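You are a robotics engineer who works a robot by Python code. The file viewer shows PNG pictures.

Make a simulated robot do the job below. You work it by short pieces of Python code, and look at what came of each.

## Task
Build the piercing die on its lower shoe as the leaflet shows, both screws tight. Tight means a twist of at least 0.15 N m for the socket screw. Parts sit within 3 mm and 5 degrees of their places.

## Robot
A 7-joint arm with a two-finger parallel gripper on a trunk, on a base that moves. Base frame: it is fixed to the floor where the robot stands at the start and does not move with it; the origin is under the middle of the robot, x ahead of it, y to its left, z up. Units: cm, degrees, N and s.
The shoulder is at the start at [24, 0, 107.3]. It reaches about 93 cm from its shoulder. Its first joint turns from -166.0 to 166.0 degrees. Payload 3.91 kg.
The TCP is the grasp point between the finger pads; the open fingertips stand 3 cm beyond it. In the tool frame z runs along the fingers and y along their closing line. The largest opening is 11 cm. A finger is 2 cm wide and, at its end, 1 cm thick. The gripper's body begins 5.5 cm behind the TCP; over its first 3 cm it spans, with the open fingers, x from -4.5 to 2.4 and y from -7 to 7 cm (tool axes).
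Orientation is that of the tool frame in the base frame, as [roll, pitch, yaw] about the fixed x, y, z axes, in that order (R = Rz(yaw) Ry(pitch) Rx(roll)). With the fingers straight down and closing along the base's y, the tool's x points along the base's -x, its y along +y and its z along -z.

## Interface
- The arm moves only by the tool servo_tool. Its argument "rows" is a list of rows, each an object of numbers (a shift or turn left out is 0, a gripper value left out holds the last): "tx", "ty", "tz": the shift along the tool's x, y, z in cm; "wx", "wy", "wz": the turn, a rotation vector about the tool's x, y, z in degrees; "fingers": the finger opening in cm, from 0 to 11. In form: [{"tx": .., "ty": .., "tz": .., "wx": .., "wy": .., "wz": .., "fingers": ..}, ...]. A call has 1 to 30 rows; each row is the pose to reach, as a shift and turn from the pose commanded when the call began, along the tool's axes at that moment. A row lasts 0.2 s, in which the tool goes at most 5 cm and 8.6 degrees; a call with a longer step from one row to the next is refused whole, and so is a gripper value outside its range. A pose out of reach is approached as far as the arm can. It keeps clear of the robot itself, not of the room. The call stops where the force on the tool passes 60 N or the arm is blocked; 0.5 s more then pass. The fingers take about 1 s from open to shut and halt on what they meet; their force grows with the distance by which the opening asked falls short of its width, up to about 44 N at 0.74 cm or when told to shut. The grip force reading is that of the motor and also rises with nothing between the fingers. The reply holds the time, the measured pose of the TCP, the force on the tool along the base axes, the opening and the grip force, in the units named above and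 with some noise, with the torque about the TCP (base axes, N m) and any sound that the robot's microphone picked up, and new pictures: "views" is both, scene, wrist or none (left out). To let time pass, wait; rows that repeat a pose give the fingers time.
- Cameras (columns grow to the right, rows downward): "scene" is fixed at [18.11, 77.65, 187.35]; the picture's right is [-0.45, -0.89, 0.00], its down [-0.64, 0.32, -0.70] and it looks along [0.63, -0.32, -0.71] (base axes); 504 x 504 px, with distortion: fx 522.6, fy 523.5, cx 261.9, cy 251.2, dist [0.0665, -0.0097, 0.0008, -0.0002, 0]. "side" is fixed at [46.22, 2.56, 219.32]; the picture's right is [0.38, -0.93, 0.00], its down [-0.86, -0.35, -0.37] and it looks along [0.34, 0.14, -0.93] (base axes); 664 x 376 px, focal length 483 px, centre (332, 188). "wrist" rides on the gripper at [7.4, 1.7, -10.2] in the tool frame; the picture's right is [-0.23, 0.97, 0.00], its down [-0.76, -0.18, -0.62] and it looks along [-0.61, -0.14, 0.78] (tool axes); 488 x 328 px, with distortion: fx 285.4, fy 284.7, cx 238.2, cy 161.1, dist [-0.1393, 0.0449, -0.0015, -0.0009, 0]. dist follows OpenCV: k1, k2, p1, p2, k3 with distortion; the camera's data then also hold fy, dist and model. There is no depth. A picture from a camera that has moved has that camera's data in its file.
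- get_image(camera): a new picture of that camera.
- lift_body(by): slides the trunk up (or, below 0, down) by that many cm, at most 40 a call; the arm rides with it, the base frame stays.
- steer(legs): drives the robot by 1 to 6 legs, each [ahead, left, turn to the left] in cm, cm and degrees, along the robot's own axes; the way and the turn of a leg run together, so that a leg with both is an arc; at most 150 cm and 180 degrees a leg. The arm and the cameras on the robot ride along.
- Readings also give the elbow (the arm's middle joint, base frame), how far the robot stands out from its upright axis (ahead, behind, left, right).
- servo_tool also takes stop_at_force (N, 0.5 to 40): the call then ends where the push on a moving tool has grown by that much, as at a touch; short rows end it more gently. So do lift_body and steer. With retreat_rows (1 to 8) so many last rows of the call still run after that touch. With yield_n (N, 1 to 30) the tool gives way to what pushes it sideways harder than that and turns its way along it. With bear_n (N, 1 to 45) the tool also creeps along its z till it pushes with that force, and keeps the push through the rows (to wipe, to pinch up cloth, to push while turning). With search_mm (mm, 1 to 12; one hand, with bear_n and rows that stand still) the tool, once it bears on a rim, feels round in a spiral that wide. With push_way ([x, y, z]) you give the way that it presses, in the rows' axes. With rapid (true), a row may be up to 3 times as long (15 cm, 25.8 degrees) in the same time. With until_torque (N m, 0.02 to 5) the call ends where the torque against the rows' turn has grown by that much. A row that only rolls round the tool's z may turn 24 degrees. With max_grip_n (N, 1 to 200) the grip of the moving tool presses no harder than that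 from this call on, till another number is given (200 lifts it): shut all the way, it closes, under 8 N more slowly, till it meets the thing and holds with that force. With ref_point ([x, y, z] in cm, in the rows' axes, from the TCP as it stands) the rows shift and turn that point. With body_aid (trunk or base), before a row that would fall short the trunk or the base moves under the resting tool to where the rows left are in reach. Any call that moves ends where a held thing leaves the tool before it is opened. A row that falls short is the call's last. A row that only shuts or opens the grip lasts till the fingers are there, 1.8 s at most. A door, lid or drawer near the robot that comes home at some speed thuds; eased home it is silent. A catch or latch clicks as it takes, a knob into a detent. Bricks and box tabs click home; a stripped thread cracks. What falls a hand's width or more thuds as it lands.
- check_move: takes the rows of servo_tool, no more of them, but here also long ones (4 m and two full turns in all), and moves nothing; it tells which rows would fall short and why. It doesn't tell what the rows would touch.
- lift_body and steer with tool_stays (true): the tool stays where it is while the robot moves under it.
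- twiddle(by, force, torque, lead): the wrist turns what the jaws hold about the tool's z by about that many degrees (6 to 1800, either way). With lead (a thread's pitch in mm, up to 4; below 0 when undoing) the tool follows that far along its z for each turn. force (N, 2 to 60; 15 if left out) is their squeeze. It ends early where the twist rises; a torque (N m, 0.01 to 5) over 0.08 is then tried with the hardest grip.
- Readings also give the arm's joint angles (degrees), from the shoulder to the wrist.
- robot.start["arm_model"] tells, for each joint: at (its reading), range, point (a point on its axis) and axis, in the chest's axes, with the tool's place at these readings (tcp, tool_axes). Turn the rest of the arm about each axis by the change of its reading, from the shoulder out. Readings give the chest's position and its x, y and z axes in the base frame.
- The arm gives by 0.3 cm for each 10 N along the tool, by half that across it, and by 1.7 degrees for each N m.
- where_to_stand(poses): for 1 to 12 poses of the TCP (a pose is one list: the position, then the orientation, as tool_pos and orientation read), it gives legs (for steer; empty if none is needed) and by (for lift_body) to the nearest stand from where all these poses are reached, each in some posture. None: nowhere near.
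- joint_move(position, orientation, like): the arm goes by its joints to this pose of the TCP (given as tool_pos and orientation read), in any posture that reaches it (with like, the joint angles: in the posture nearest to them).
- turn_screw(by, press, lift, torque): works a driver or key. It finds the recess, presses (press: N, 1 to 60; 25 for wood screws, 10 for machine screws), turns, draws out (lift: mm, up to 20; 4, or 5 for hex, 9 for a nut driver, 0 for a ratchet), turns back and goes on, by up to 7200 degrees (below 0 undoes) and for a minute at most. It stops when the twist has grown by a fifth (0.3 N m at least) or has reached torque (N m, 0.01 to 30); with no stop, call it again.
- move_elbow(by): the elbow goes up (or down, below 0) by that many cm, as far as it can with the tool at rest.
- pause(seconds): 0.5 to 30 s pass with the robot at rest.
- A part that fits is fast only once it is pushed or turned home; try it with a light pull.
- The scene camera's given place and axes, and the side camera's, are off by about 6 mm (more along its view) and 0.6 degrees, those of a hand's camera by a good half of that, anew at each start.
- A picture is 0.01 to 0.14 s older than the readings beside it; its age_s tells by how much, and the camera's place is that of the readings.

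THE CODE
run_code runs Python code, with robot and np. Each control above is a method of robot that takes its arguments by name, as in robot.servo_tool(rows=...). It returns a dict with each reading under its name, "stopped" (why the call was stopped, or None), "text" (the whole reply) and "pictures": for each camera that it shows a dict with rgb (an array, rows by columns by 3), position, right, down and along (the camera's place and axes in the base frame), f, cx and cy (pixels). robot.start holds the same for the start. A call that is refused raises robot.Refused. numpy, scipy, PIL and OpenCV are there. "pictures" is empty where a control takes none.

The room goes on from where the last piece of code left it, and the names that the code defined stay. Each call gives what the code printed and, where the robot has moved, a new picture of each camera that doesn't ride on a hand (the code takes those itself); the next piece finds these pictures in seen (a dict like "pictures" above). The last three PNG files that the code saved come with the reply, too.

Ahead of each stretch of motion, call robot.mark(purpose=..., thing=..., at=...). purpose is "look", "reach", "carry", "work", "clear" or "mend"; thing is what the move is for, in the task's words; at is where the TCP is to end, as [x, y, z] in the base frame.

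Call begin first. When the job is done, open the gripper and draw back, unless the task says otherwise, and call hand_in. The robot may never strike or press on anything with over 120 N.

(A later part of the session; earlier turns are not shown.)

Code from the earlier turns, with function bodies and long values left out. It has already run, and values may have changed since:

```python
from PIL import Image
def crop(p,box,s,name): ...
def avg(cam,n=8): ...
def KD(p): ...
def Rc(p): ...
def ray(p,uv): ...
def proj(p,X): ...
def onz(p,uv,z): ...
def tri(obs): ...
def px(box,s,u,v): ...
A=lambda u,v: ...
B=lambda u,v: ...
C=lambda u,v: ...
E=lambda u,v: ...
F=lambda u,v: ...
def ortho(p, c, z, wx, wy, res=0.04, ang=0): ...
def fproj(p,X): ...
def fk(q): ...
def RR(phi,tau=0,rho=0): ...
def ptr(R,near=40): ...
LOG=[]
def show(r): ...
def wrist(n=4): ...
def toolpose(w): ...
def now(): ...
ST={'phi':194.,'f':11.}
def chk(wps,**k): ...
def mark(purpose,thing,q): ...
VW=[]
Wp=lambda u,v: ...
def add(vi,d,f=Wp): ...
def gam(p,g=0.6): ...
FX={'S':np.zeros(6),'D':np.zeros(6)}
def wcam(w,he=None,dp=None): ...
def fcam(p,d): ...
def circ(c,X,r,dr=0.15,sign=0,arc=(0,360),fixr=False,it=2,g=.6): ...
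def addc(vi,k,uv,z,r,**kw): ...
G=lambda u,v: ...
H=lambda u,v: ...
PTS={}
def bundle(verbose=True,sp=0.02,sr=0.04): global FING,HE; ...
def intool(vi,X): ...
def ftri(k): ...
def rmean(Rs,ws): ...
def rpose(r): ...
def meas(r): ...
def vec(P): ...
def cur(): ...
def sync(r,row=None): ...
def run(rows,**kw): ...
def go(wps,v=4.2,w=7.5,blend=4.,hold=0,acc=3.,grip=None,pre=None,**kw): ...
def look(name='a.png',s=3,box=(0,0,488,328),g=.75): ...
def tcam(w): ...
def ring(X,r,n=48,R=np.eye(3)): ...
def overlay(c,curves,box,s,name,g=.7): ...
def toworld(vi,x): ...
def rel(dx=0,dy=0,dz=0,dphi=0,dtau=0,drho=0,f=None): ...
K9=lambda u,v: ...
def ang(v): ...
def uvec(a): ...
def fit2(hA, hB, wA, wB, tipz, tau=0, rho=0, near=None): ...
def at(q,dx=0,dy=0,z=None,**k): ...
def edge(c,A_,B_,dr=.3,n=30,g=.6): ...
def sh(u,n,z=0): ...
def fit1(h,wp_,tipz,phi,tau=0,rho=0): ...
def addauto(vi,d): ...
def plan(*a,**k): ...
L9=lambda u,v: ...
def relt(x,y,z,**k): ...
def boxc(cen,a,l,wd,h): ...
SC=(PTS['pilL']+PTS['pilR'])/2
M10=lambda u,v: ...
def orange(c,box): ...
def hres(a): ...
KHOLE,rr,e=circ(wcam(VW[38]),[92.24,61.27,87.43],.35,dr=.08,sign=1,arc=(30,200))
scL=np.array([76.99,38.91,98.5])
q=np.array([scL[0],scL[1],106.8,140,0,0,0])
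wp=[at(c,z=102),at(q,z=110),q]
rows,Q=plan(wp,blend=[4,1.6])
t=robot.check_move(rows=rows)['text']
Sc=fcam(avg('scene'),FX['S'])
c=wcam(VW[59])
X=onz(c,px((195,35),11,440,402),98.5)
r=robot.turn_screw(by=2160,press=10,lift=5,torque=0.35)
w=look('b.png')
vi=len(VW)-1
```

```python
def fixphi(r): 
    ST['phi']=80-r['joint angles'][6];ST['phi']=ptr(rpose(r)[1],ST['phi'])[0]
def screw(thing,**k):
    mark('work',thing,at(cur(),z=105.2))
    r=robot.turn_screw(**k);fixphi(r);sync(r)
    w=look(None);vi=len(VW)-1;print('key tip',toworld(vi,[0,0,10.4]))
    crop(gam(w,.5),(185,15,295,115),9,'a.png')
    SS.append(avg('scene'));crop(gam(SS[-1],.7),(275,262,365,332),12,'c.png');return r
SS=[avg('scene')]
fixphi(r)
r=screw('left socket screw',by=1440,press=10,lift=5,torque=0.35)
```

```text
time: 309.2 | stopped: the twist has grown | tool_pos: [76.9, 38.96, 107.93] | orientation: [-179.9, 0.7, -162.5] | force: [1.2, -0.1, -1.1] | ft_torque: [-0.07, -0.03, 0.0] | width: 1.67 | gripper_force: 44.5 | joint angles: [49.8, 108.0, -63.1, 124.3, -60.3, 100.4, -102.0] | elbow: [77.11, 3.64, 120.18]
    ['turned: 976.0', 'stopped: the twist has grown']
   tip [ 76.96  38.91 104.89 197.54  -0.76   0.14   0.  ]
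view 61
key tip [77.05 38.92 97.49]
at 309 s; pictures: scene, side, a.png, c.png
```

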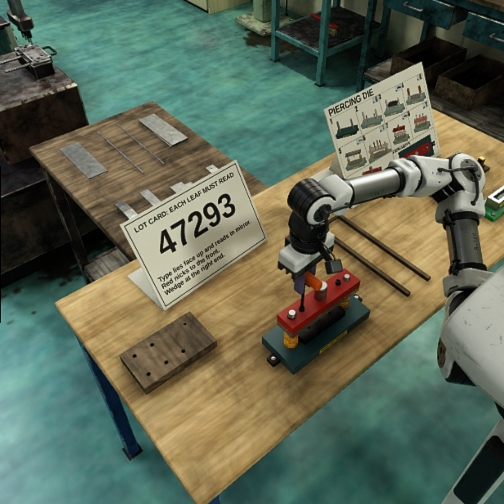

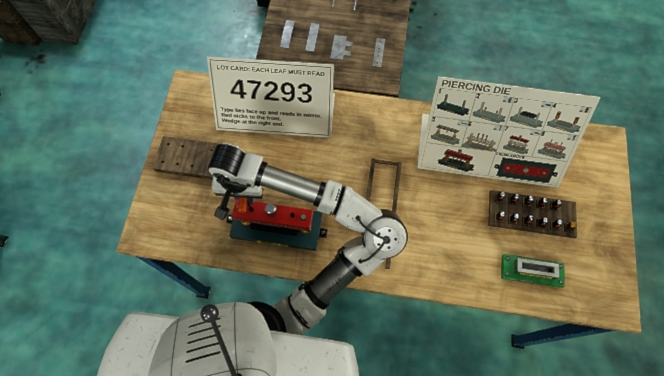

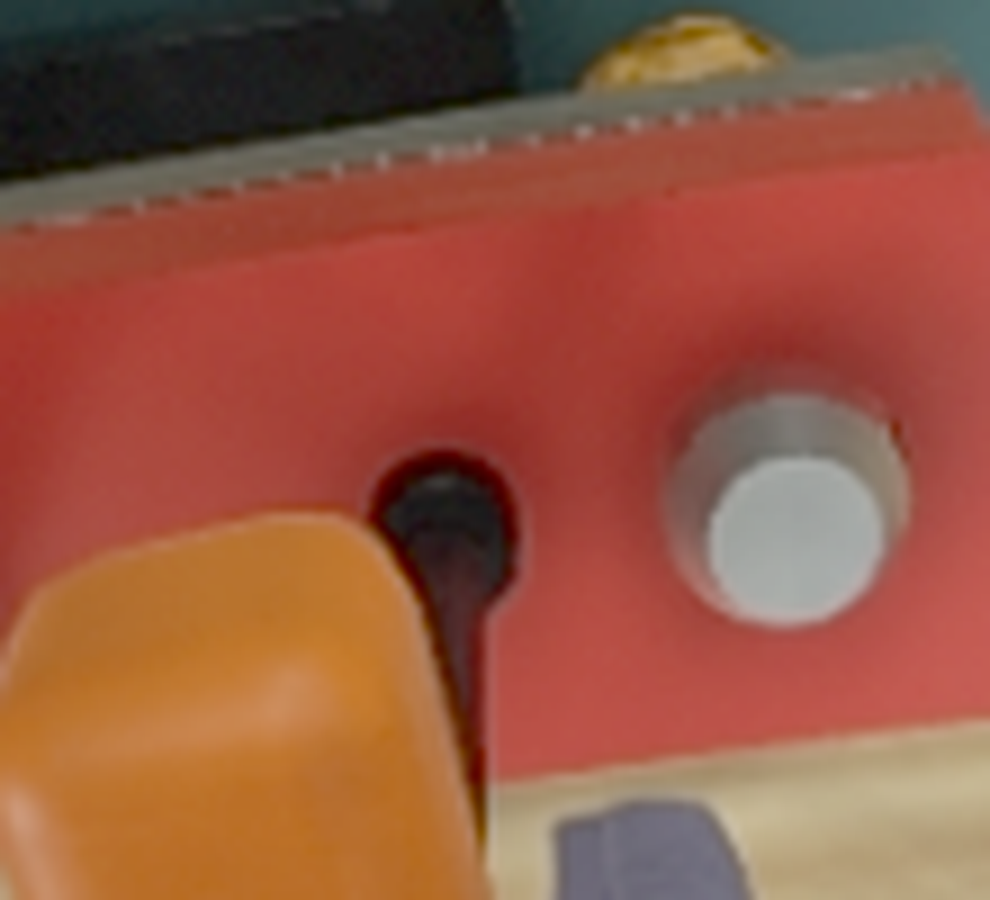

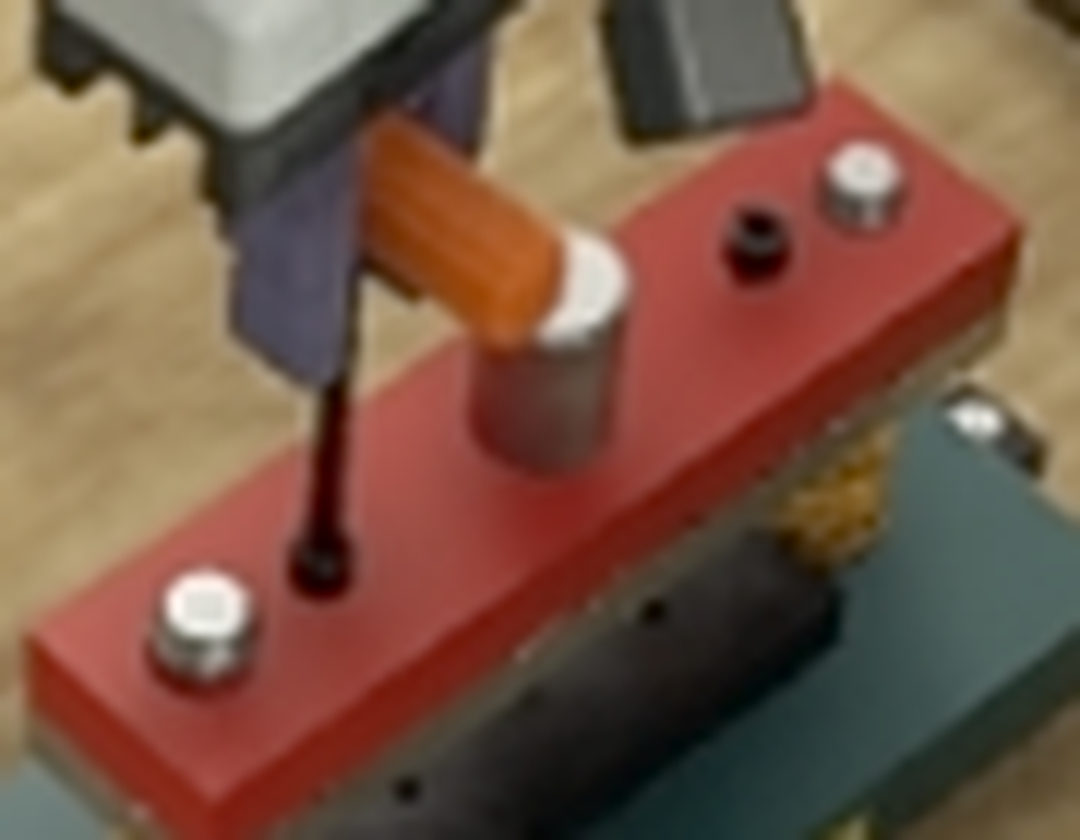

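```python
print(r['text'])
for vi,a0 in ((56,103),(59,140),(61,197)):
    c=wcam(VW[vi]);Xp,rr,e=circ(c,PTS['pilL'],.69,dr=.12,it=3,sign=-1 if vi==61 else 0);off=Xp-PTS['pilL']
    for z in (97.35,97.8):
        X,r2,e2=circ(c,np.array([76.99,38.89,z])+off,.65,dr=.2,fixr=True,arc=(a0-13-75,a0-13+60),sign=1,it=3);print(vi,'off',off[:2],round(rr,2),'z',z,'head foot',(X-off)[:2],round(e2,3))
Sc=fcam(SS[-1],FX['S']);Xp,rr,e=circ(Sc,PTS['pilL'],.69,dr=.25,sign=-1,g=1,arc=(-100,40),fixr=True);off=Xp-PTS['pilL'];print(off)
overlay(Sc,[ring([76.99,38.89,97.35],.65),ring([76.99,38.89,98.15],.65),ring(PTS['pilL'],.69)],(285,295,315,322),28,'a.png')
```

```text
time: 309.2
tool_pos: [76.9, 38.96, 107.93]
orientation: [-179.9, 0.7, -162.5]
force: [1.2, -0.1, -1.1]
ft_torque: [-0.07, -0.03, 0.0]
width: 1.67
gripper_force: 44.5
joint angles: [49.8, 108.0, -63.1, 124.3, -60.3, 100.4, -102.0]
elbow: [77.11, 3.64, 120.18]
trunk travel left (down, up): [-58.9, 9.3]
robot x, y, heading: [24.23, 14.89, 13.9]
stands out: [61.1, 34.0, 34.0, 34.0]
chest position: [38.26, 18.5, 107.47]
chest axes: [[0.9702, 0.2423, -0.0003], [-0.2423, 0.9702, 0.0001], [0.0003, 0.0, 1.0]]
turned: 976.0
stopped: the twist has grown
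56 off [-0. -0.] 0.7 z 97.35 head foot [76.99 38.68] 0.018
56 off [-0. -0.] 0.7 z 97.8 head foot [76.99 38.91] 0.02
59 off [ 0.01 -0.08] 0.7 z 97.35 head foot [77.07 38.76] 0.009
59 off [ 0.01 -0.08] 0.7 z 97.8 head foot [76.99 38.89] 0.01
61 off [ 0.03 -0.03] 0.71 z 97.35 head foot [76.96 38.88] 0.001
61 off [ 0.03 -0.03] 0.71 z 97.8 head foot [76.8  38.87] 0.009
[ 0.08 -0.01  0.  ]
at 309 s; pictures: a.png
```

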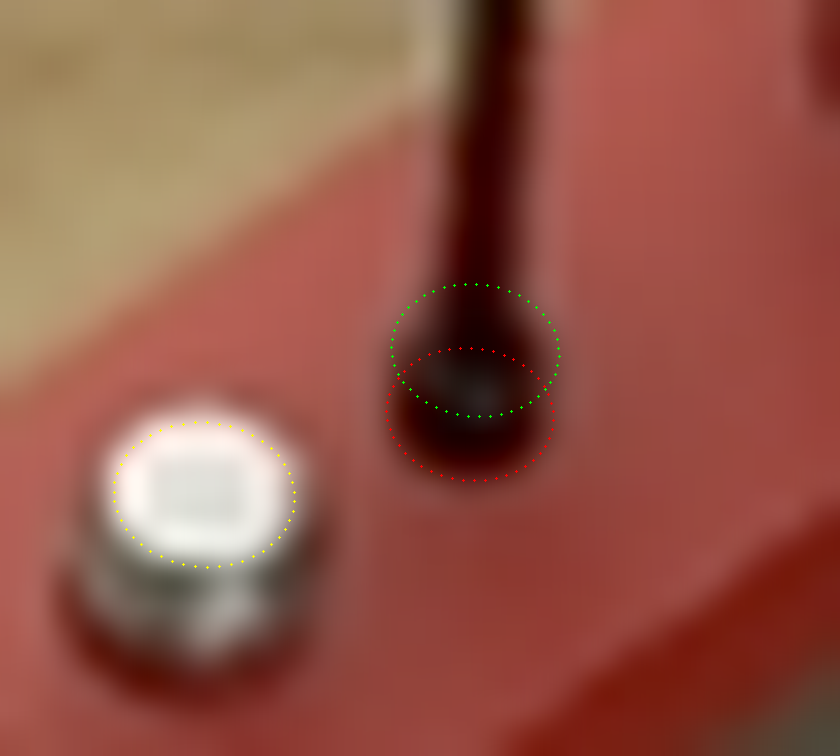

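```python
scR=np.array([79.55,27.99,98.55])
q=np.array([scR[0],scR[1],106.7,197,0,0,0]);c=cur();mark('carry','hex key',q)
wp=[at(c,-.03,0,107.6),[82.6,34.5,107.8,197,0,0,0],at(q,z=107.7),q]
rows,Q=plan(wp,v=2.2,blend=[1,3,.6]);t=robot.check_move(rows=rows)['text'];print(t);assert 'every row' in t
print(np.linalg.norm(Q[:,:2]-SC[:2],axis=1).min())
r=go(wp,v=2.2,blend=[1,3,.6],hold=1)
w=look('b.png');vi=len(VW)-1;c=wcam(w)
X,r2,e2=circ(c,scR-[0,0,.8],.65,dr=.2,fixr=True,arc=(197-88,197+47),sign=1,it=3);print(X,e2,intool(vi,X))
overlay(c,[ring(toworld(vi,[0,0,10.4]),.33),ring(X+[0,0,.8],.65),ring(PTS['pilR'],.6)],(175,35,285,115),9,'a.png',g=.5)
```

```text
every row is in reach
3.436791095848431
time: 311.9 | stopped: None | tool_pos: [79.58, 28.15, 109.69] | orientation: [179.8, -0.3, -162.9] | force: [0.0, 0.2, -0.2] | ft_torque: [0.0, 0.02, -0.01] | width: 1.67 | gripper_force: 44.8 | joint angles: [69.9, 108.5, -59.6, 124.5, -56.6, 102.4, -119.6] | elbow: [69.38, -5.14, 120.59]
    ["joints allow a turn about the tool's z of: [40.0, -60.0]"]
   meas-cmd [0.03 0.04 0.06] [0.05 0.26 0.13] read-cam [-0.    0.25 -0.15]
   tip [ 79.56  28.02 106.74 197.1    0.18  -0.1    0.  ]
view 62
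[79.57 27.89 97.75] 0.0074314052522964635 [-0.   -0.14 11.99]
at 312 s; pictures: scene, side, b.png, a.png
```

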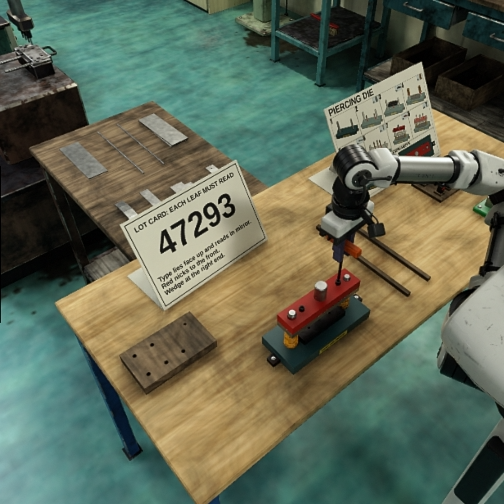

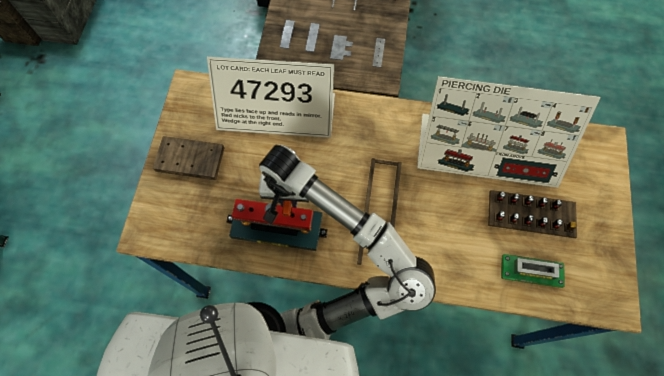

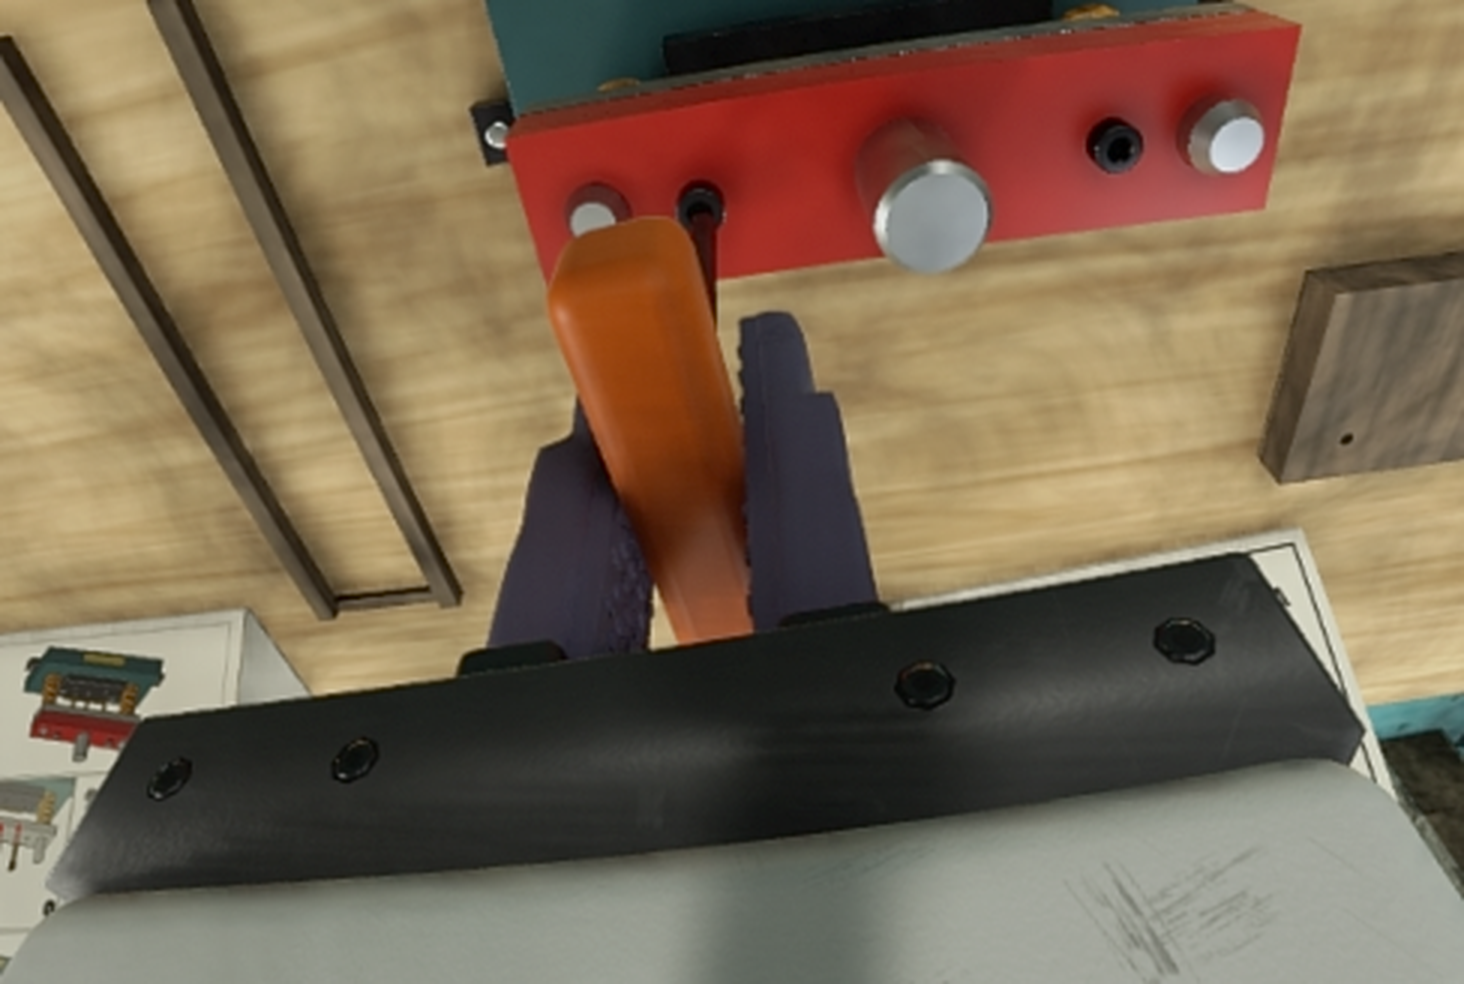

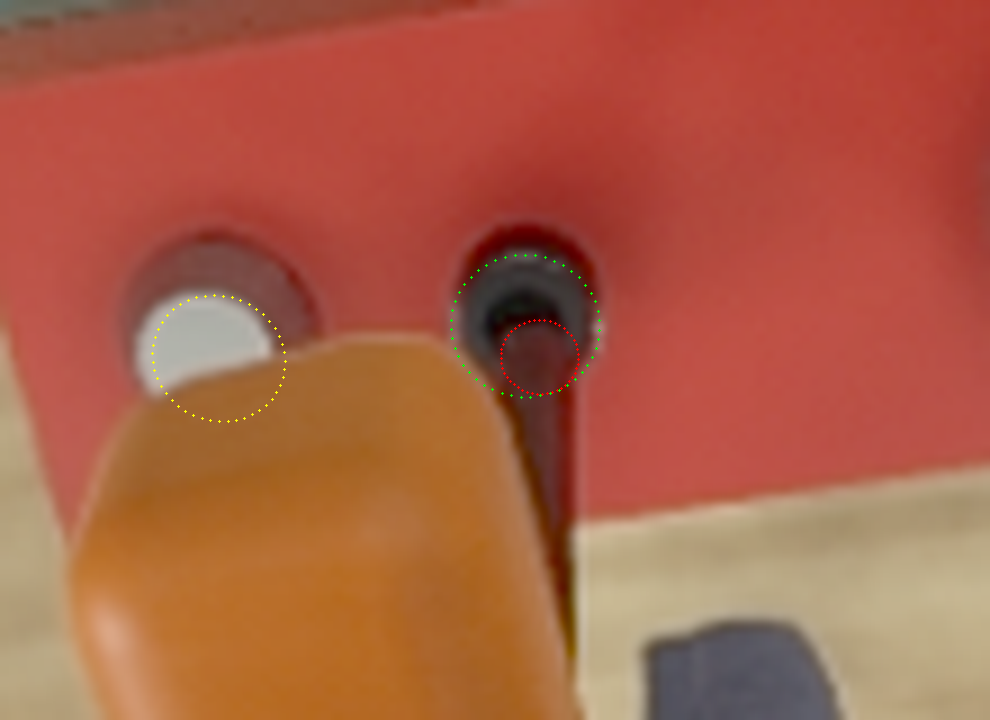

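```python
for tz in (0,1.5):
    print(robot.check_move(rows=[{'wz':float(a),'tz':tz} for a in range(-20,270,10)])['text'])
print(LOG[-1]['text'])
im=Image.fromarray(VW[62]['rgb']).crop((0,195,110,328)).resize((880,1064),Image.LANCZOS).rotate(180);im.save('a.png')
```

```text
every row is in reach
every row is in reach
time: 311.9
tool_pos: [79.58, 28.15, 109.69]
orientation: [179.8, -0.3, -162.9]
force: [0.0, 0.2, -0.2]
ft_torque: [0.0, 0.02, -0.01]
width: 1.67
gripper_force: 44.8
joint angles: [69.9, 108.5, -59.6, 124.5, -56.6, 102.4, -119.6]
elbow: [69.38, -5.14, 120.59]
joints allow a turn about the tool's z of: [40.0, -60.0]
trunk travel left (down, up): [-58.9, 9.3]
robot x, y, heading: [24.23, 14.89, 13.9]
stands out: [61.5, 34.0, 34.0, 37.2]
chest position: [38.23, 18.5, 107.52]
chest axes: [[0.9702, 0.2423, 0.0], [-0.2423, 0.9702, 0.0001], [0.0, -0.0001, 1.0]]
at 312 s; pictures: scene, side, a.png
```

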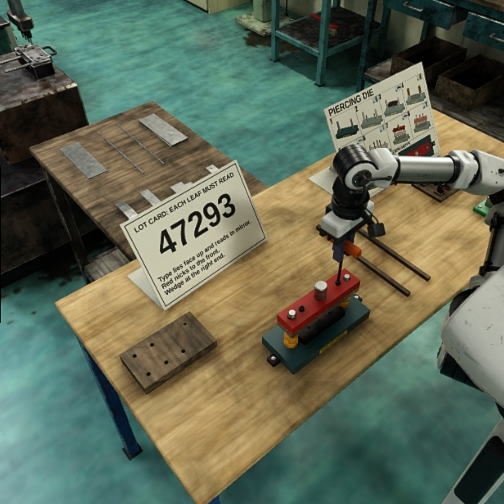

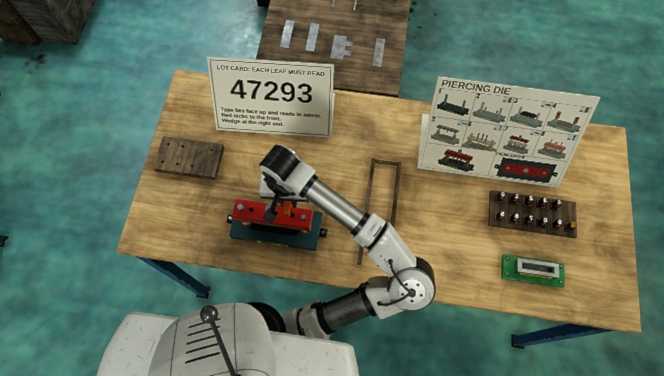

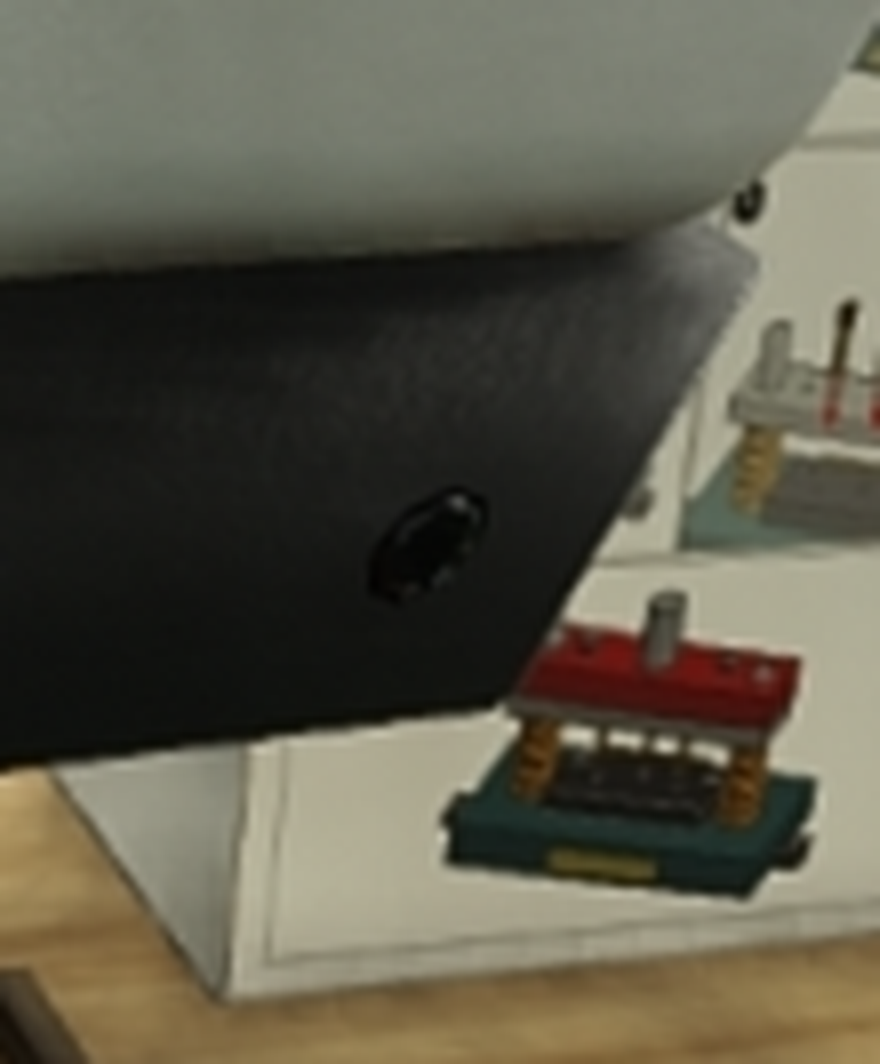

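```python
mark('reach','right socket screw',cur())
r=robot.steer(legs=[[0,-12,0]],tool_stays=True);fixphi(r);sync(r);print(r['robot x, y, heading'])
w=look(None);vi=len(VW)-1;c=wcam(w)
X,r2,e2=circ(c,scR-[0,0.05,.8],.65,dr=.25,fixr=True,arc=(197-88,197+47),sign=1,it=3);h=intool(vi,X);print(X,e2,h)
overlay(c,[ring(toworld(vi,[0,0,10.4]),.33),ring(X+[0,0,.8],.65),ring(PTS['pilR'],.6)],(175,35,285,115),9,'a.png',g=.5)
```

```text
time: 314.9 | stopped: None | tool_pos: [79.59, 28.18, 109.55] | orientation: [179.9, -0.3, -162.9] | force: [-0.5, 0.1, -0.3] | ft_torque: [-0.01, 0.01, -0.01] | width: 1.67 | gripper_force: 44.4 | joint angles: [52.0, 116.7, -64.9, 121.6, -54.1, 94.9, -105.9] | elbow: [77.47, -7.42, 124.92]
   tip [ 79.49  28.17 106.67 197.18   0.19  -0.1    0.  ]
[27.31, 3.52, 14.1]
view 63
[79.5  27.95 97.75] 0.012295353287704258 [ 0.03 -0.22 11.92]
at 315 s; pictures: scene, side, a.png
```

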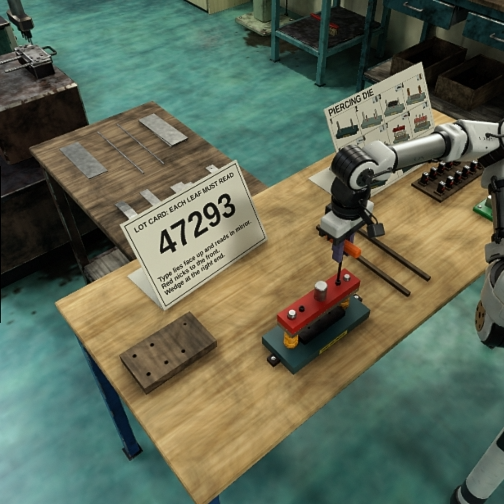

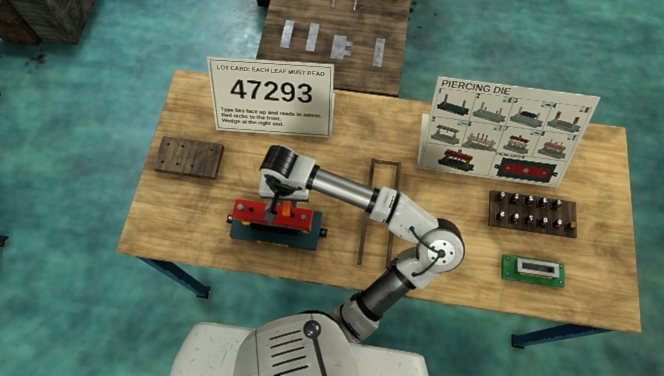

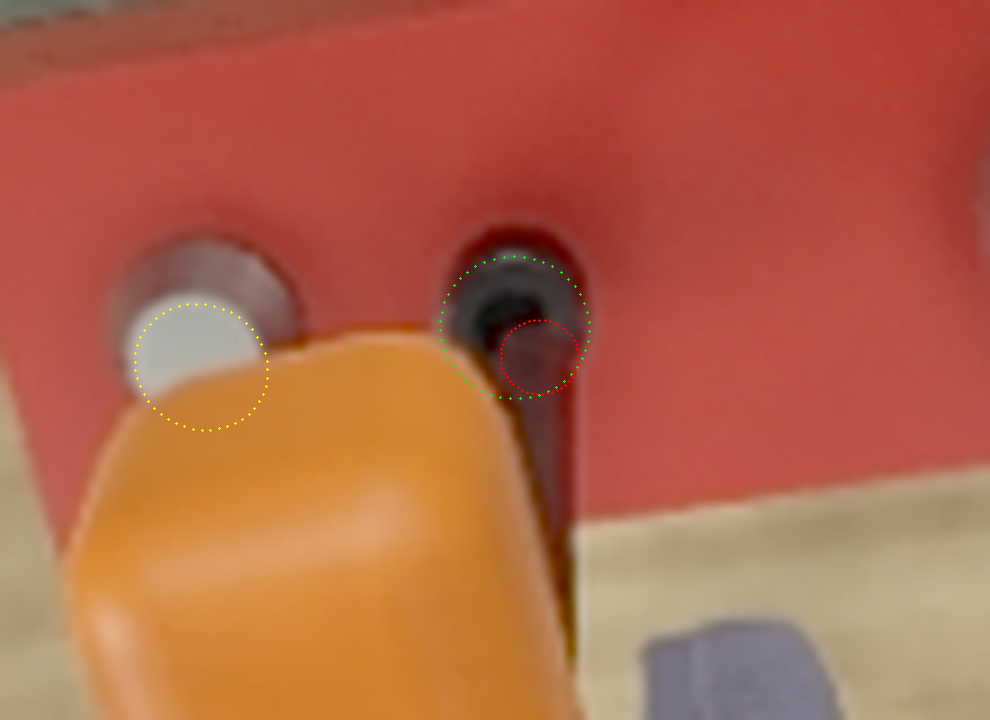

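```python
mark('work','right socket screw',at(cur(),z=105.2))
m={'tx':.03,'ty':-.19,'tz':.2};r=run([m,m])
w=look(None);vi=len(VW)-1;c=wcam(w)
X,r2,e2=circ(c,scR-[0,0.05,.8],.65,dr=.25,fixr=True,arc=(197-88,197+47),sign=1,it=3);h=intool(vi,X);print(X,e2,h)
assert np.linalg.norm(h[:2]-[0,-.02])<.15
r=screw('right socket screw',by=2160,press=10,lift=5,torque=0.35)
```

```text
time: 315.6 | stopped: None | tool_pos: [79.55, 28.21, 109.41] | orientation: [179.9, -0.3, -162.8] | force: [-0.6, 0.5, -0.6] | ft_torque: [-0.01, 0.02, 0.01] | width: 1.67 | gripper_force: 44.1 | joint angles: [51.4, 114.9, -64.4, 121.8, -55.2, 96.4, -105.0] | elbow: [78.16, -7.5, 123.69]
    ["joints allow a turn about the tool's z of: [280.0, -70.0]"]
   meas-cmd [ 0.03  0.12 -0.01] [-0.02 -0.01 -0.01] read-cam [-0.02  0.24 -0.11]
   tip [ 79.54  28.05 106.47 197.18   0.19  -0.09   0.  ]
view 64
[79.49 27.93 97.75] 0.012153594839234116 [ 0.05 -0.12 11.72]
time: 373.6 | stopped: None | tool_pos: [79.47, 27.97, 109.1] | orientation: [179.9, 0.8, -48.1] | force: [0.0, 0.1, -0.2] | ft_torque: [0.0, 0.0, -0.01] | width: 1.66 | gripper_force: 44.1 | joint angles: [56.9, 124.5, -68.3, 122.5, -49.5, 86.8, 133.6] | elbow: [73.9, -8.03, 129.0]
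    ['turned: 524.0']
   tip [ 79.47  27.97 106.16 -48.05  -0.83  -0.06   0.  ]
view 65
key tip [79.39 28.04 98.77]
at 374 s; pictures: scene, side, a.png, c.png
```

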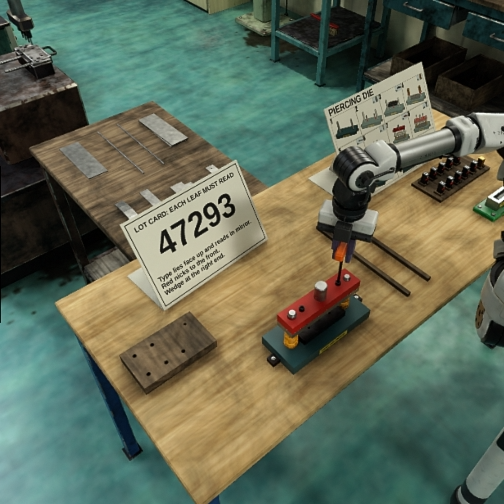

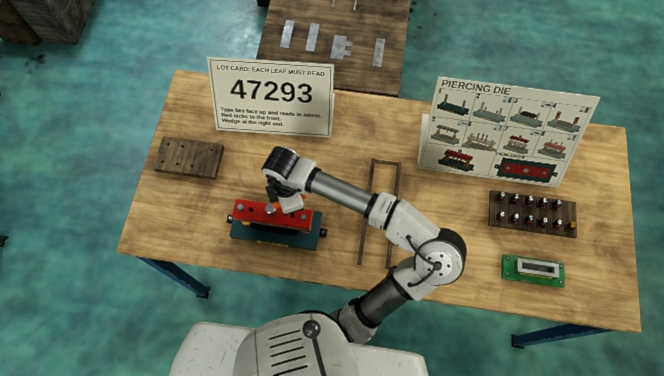

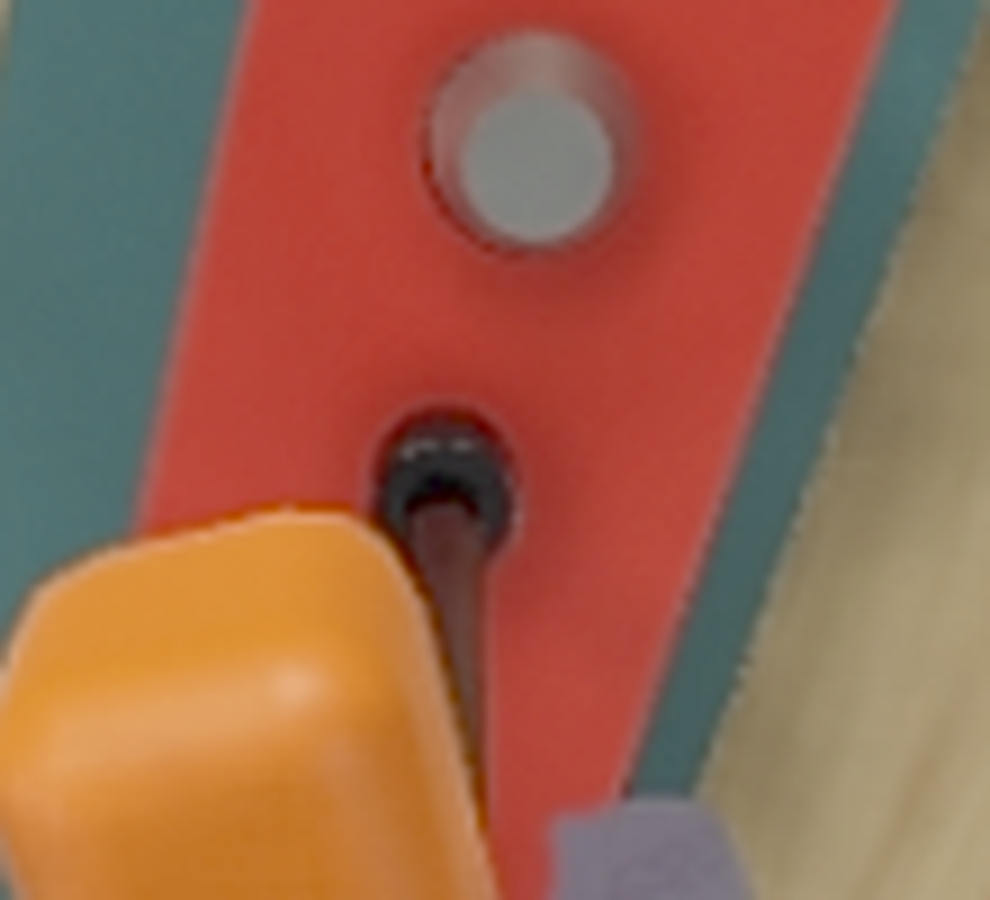

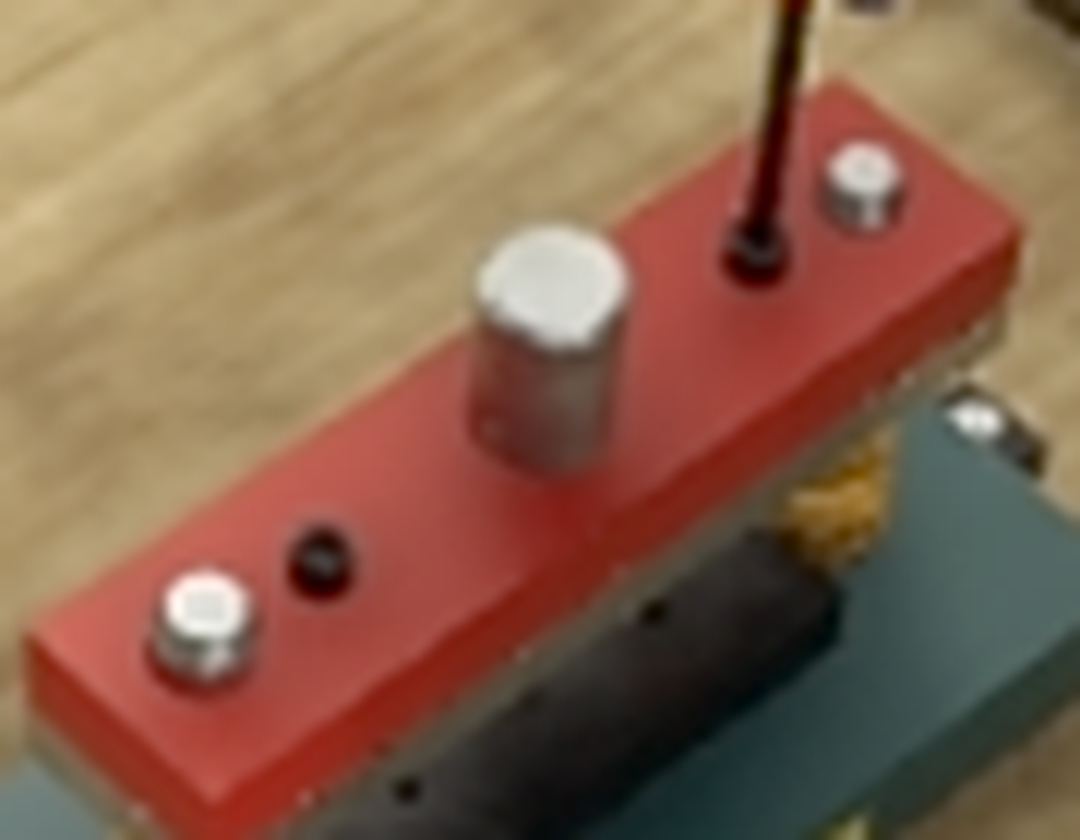

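```python
r=screw('right socket screw',by=1440,press=10,lift=5,torque=0.35)
vi=len(VW)-1;c=wcam(VW[vi]);a0=ST['phi']
crop(gam(VW[vi]),(0,0,488,328),3,'b.png')
```

```text
time: 416.1 | stopped: the twist has grown | tool_pos: [79.57, 27.98, 107.77] | orientation: [-179.9, 0.2, 140.1] | force: [0.4, -0.3, -0.8] | ft_torque: [-0.01, -0.06, -0.02] | width: 1.67 | gripper_force: 44.0 | joint angles: [53.0, 117.1, -67.1, 123.9, -55.3, 92.1, -49.1] | elbow: [77.17, -7.83, 125.19]
    ['turned: 784.0', 'stopped: the twist has grown']
   tip [ 79.53  27.98 104.86 140.16  -0.3    0.11   0.  ]
view 66
key tip [79.55 27.95 97.46]
at 416 s; pictures: scene, side, a.png, c.png, b.png
```

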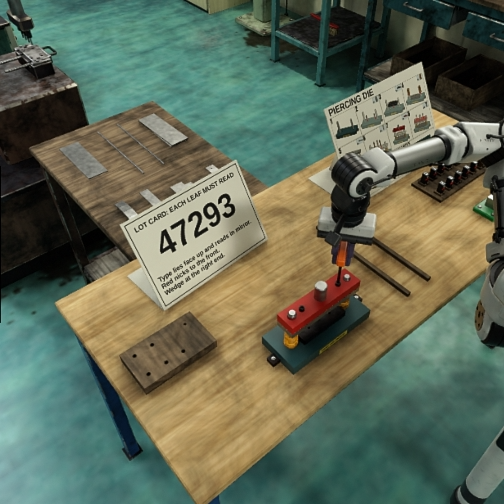

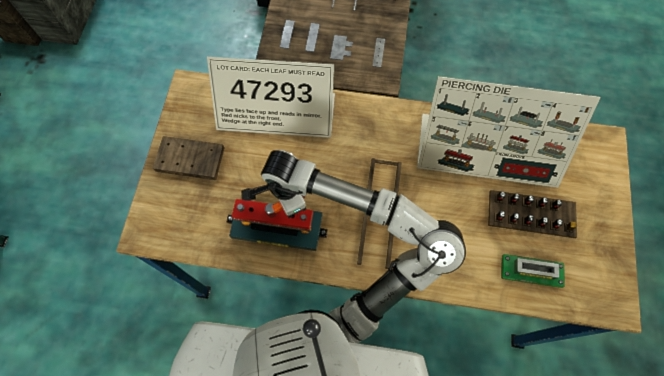

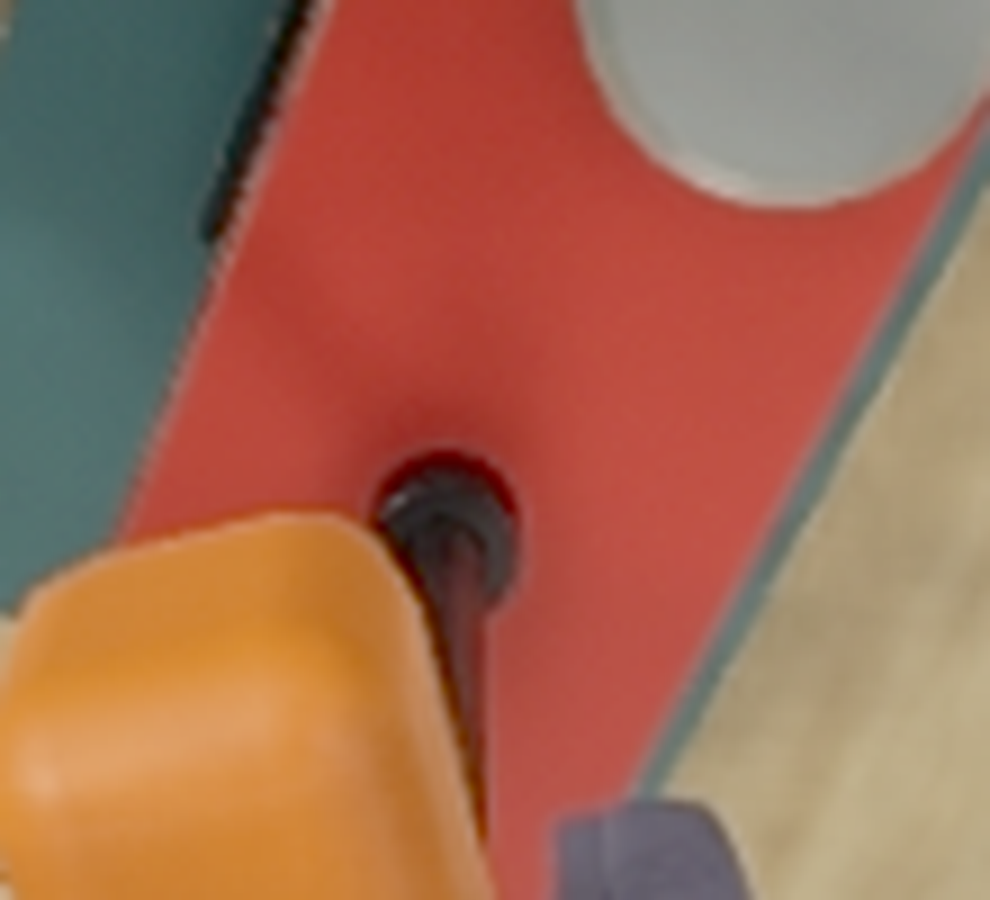

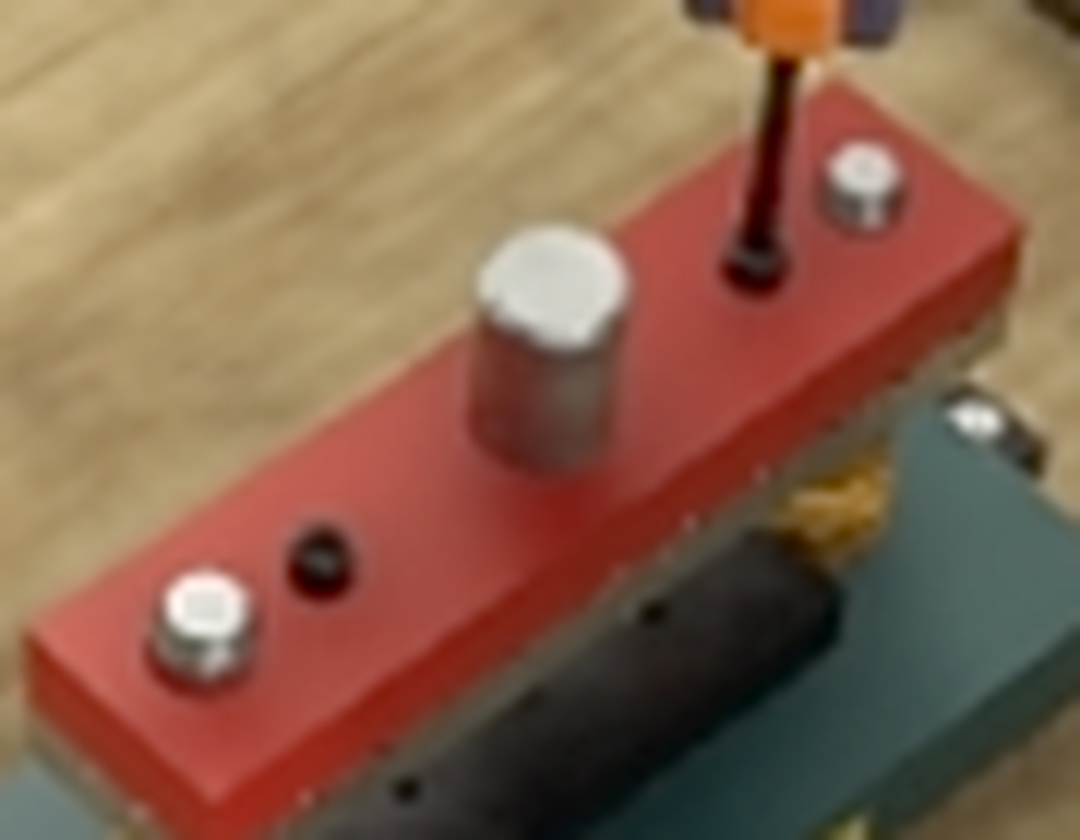

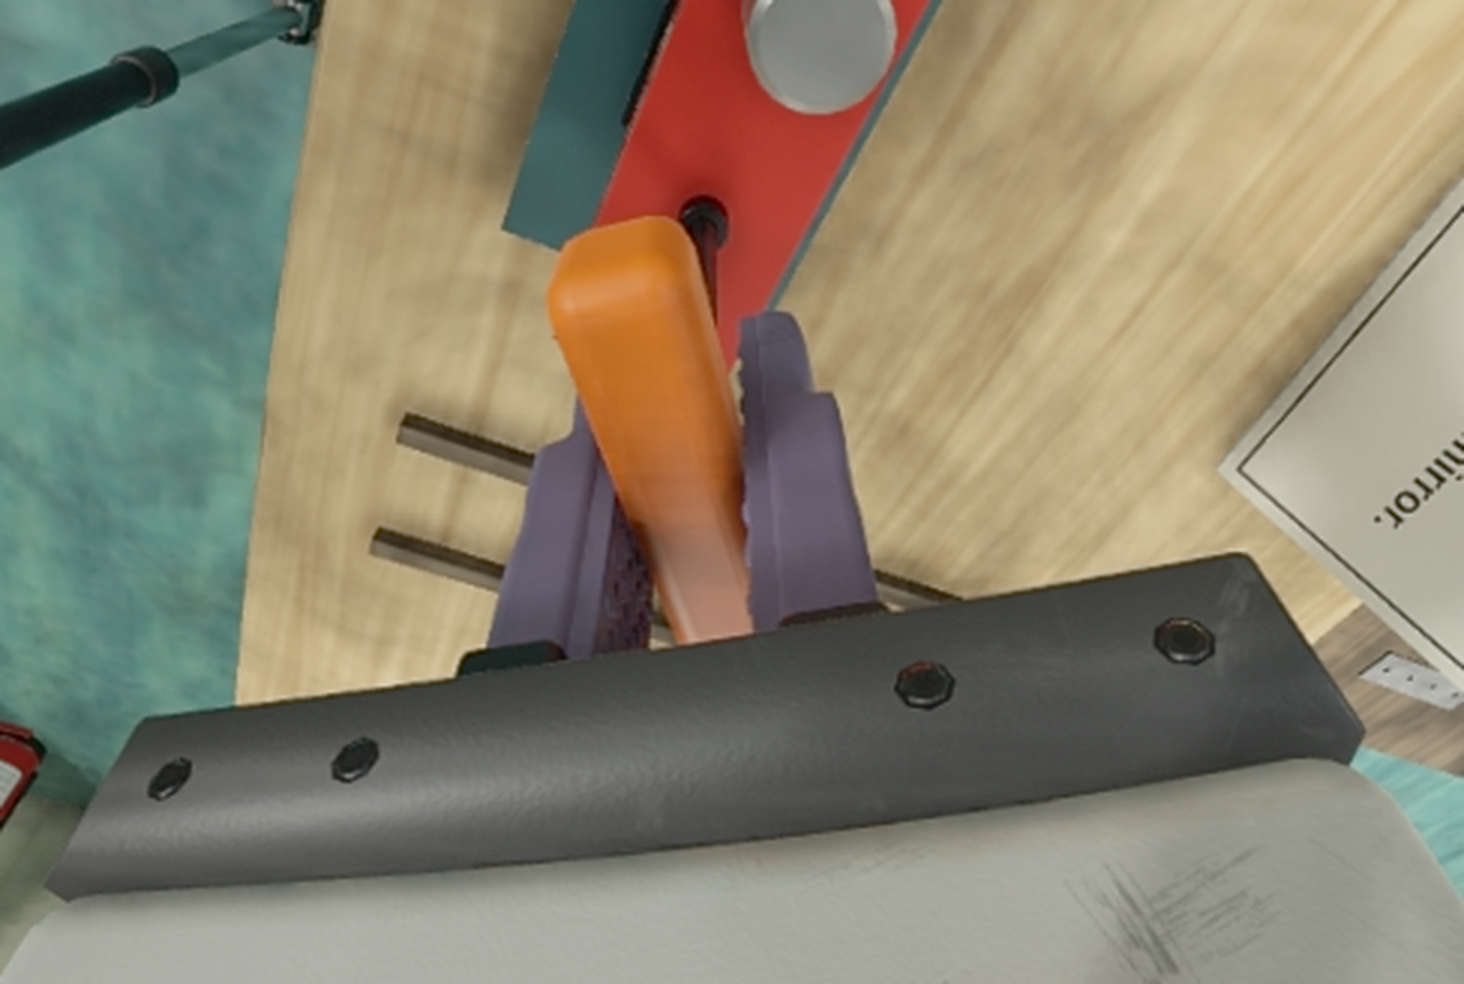

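```python
q=np.array([KHOLE[0],KHOLE[1],95.5,193.3,0,0,0]);c=cur();mark('carry','hex key',at(q,z=92.6))
wp=[at(c,z=107.8),[85.5,33,108,150,0,0,0],at(q,z=103),q]
rows,Q=plan(wp,blend=[1.2,3,3.5]);t=robot.check_move(rows=rows)['text'];print(t);assert 'every row' in t
print(np.linalg.norm(Q[:,:2]-SC[:2],axis=1).min())
r=go(wp,blend=[1.2,3,3.5],hold=1)
w=look('b.png');vi=len(VW)-1;c=wcam(w)
X,r2,e2=circ(c,KHOLE,.355,dr=.2,fixr=True,arc=(193-88,193+47),sign=1,it=3);h=intool(vi,X);print(X,e2,h)
overlay(c,[ring(toworld(vi,[0,0,10.4]),.33),ring(X,.355)],(205,45,265,100),15,'a.png',g=.5)
```

```text
every row is in reach
5.281087952457845
time: 419.3 | stopped: None | tool_pos: [92.46, 61.35, 98.48] | orientation: [180.0, 0.0, -167.0] | force: [0.2, -1.2, -0.7] | ft_torque: [0.01, 0.0, 0.03] | width: 1.67 | gripper_force: 44.3 | joint angles: [-10.6, 101.0, -90.1, 52.6, -81.1, 96.6, -115.3] | elbow: [81.56, 27.5, 114.55]
    ["joints allow a turn about the tool's z of: [290.0, -50.0]"]
   meas-cmd [0.25 0.07 0.03] [-0.02 -0.02 -0.32] read-cam [-0.    0.02 -0.11]
   tip [ 92.38  61.31  95.52 193.05  -0.01   0.02   0.  ]
view 67
[92.26 61.3  87.43] 0.0012257929265381828 [ 0.12  0.01 11.09]
at 419 s; pictures: scene, side, b.png, a.png
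```

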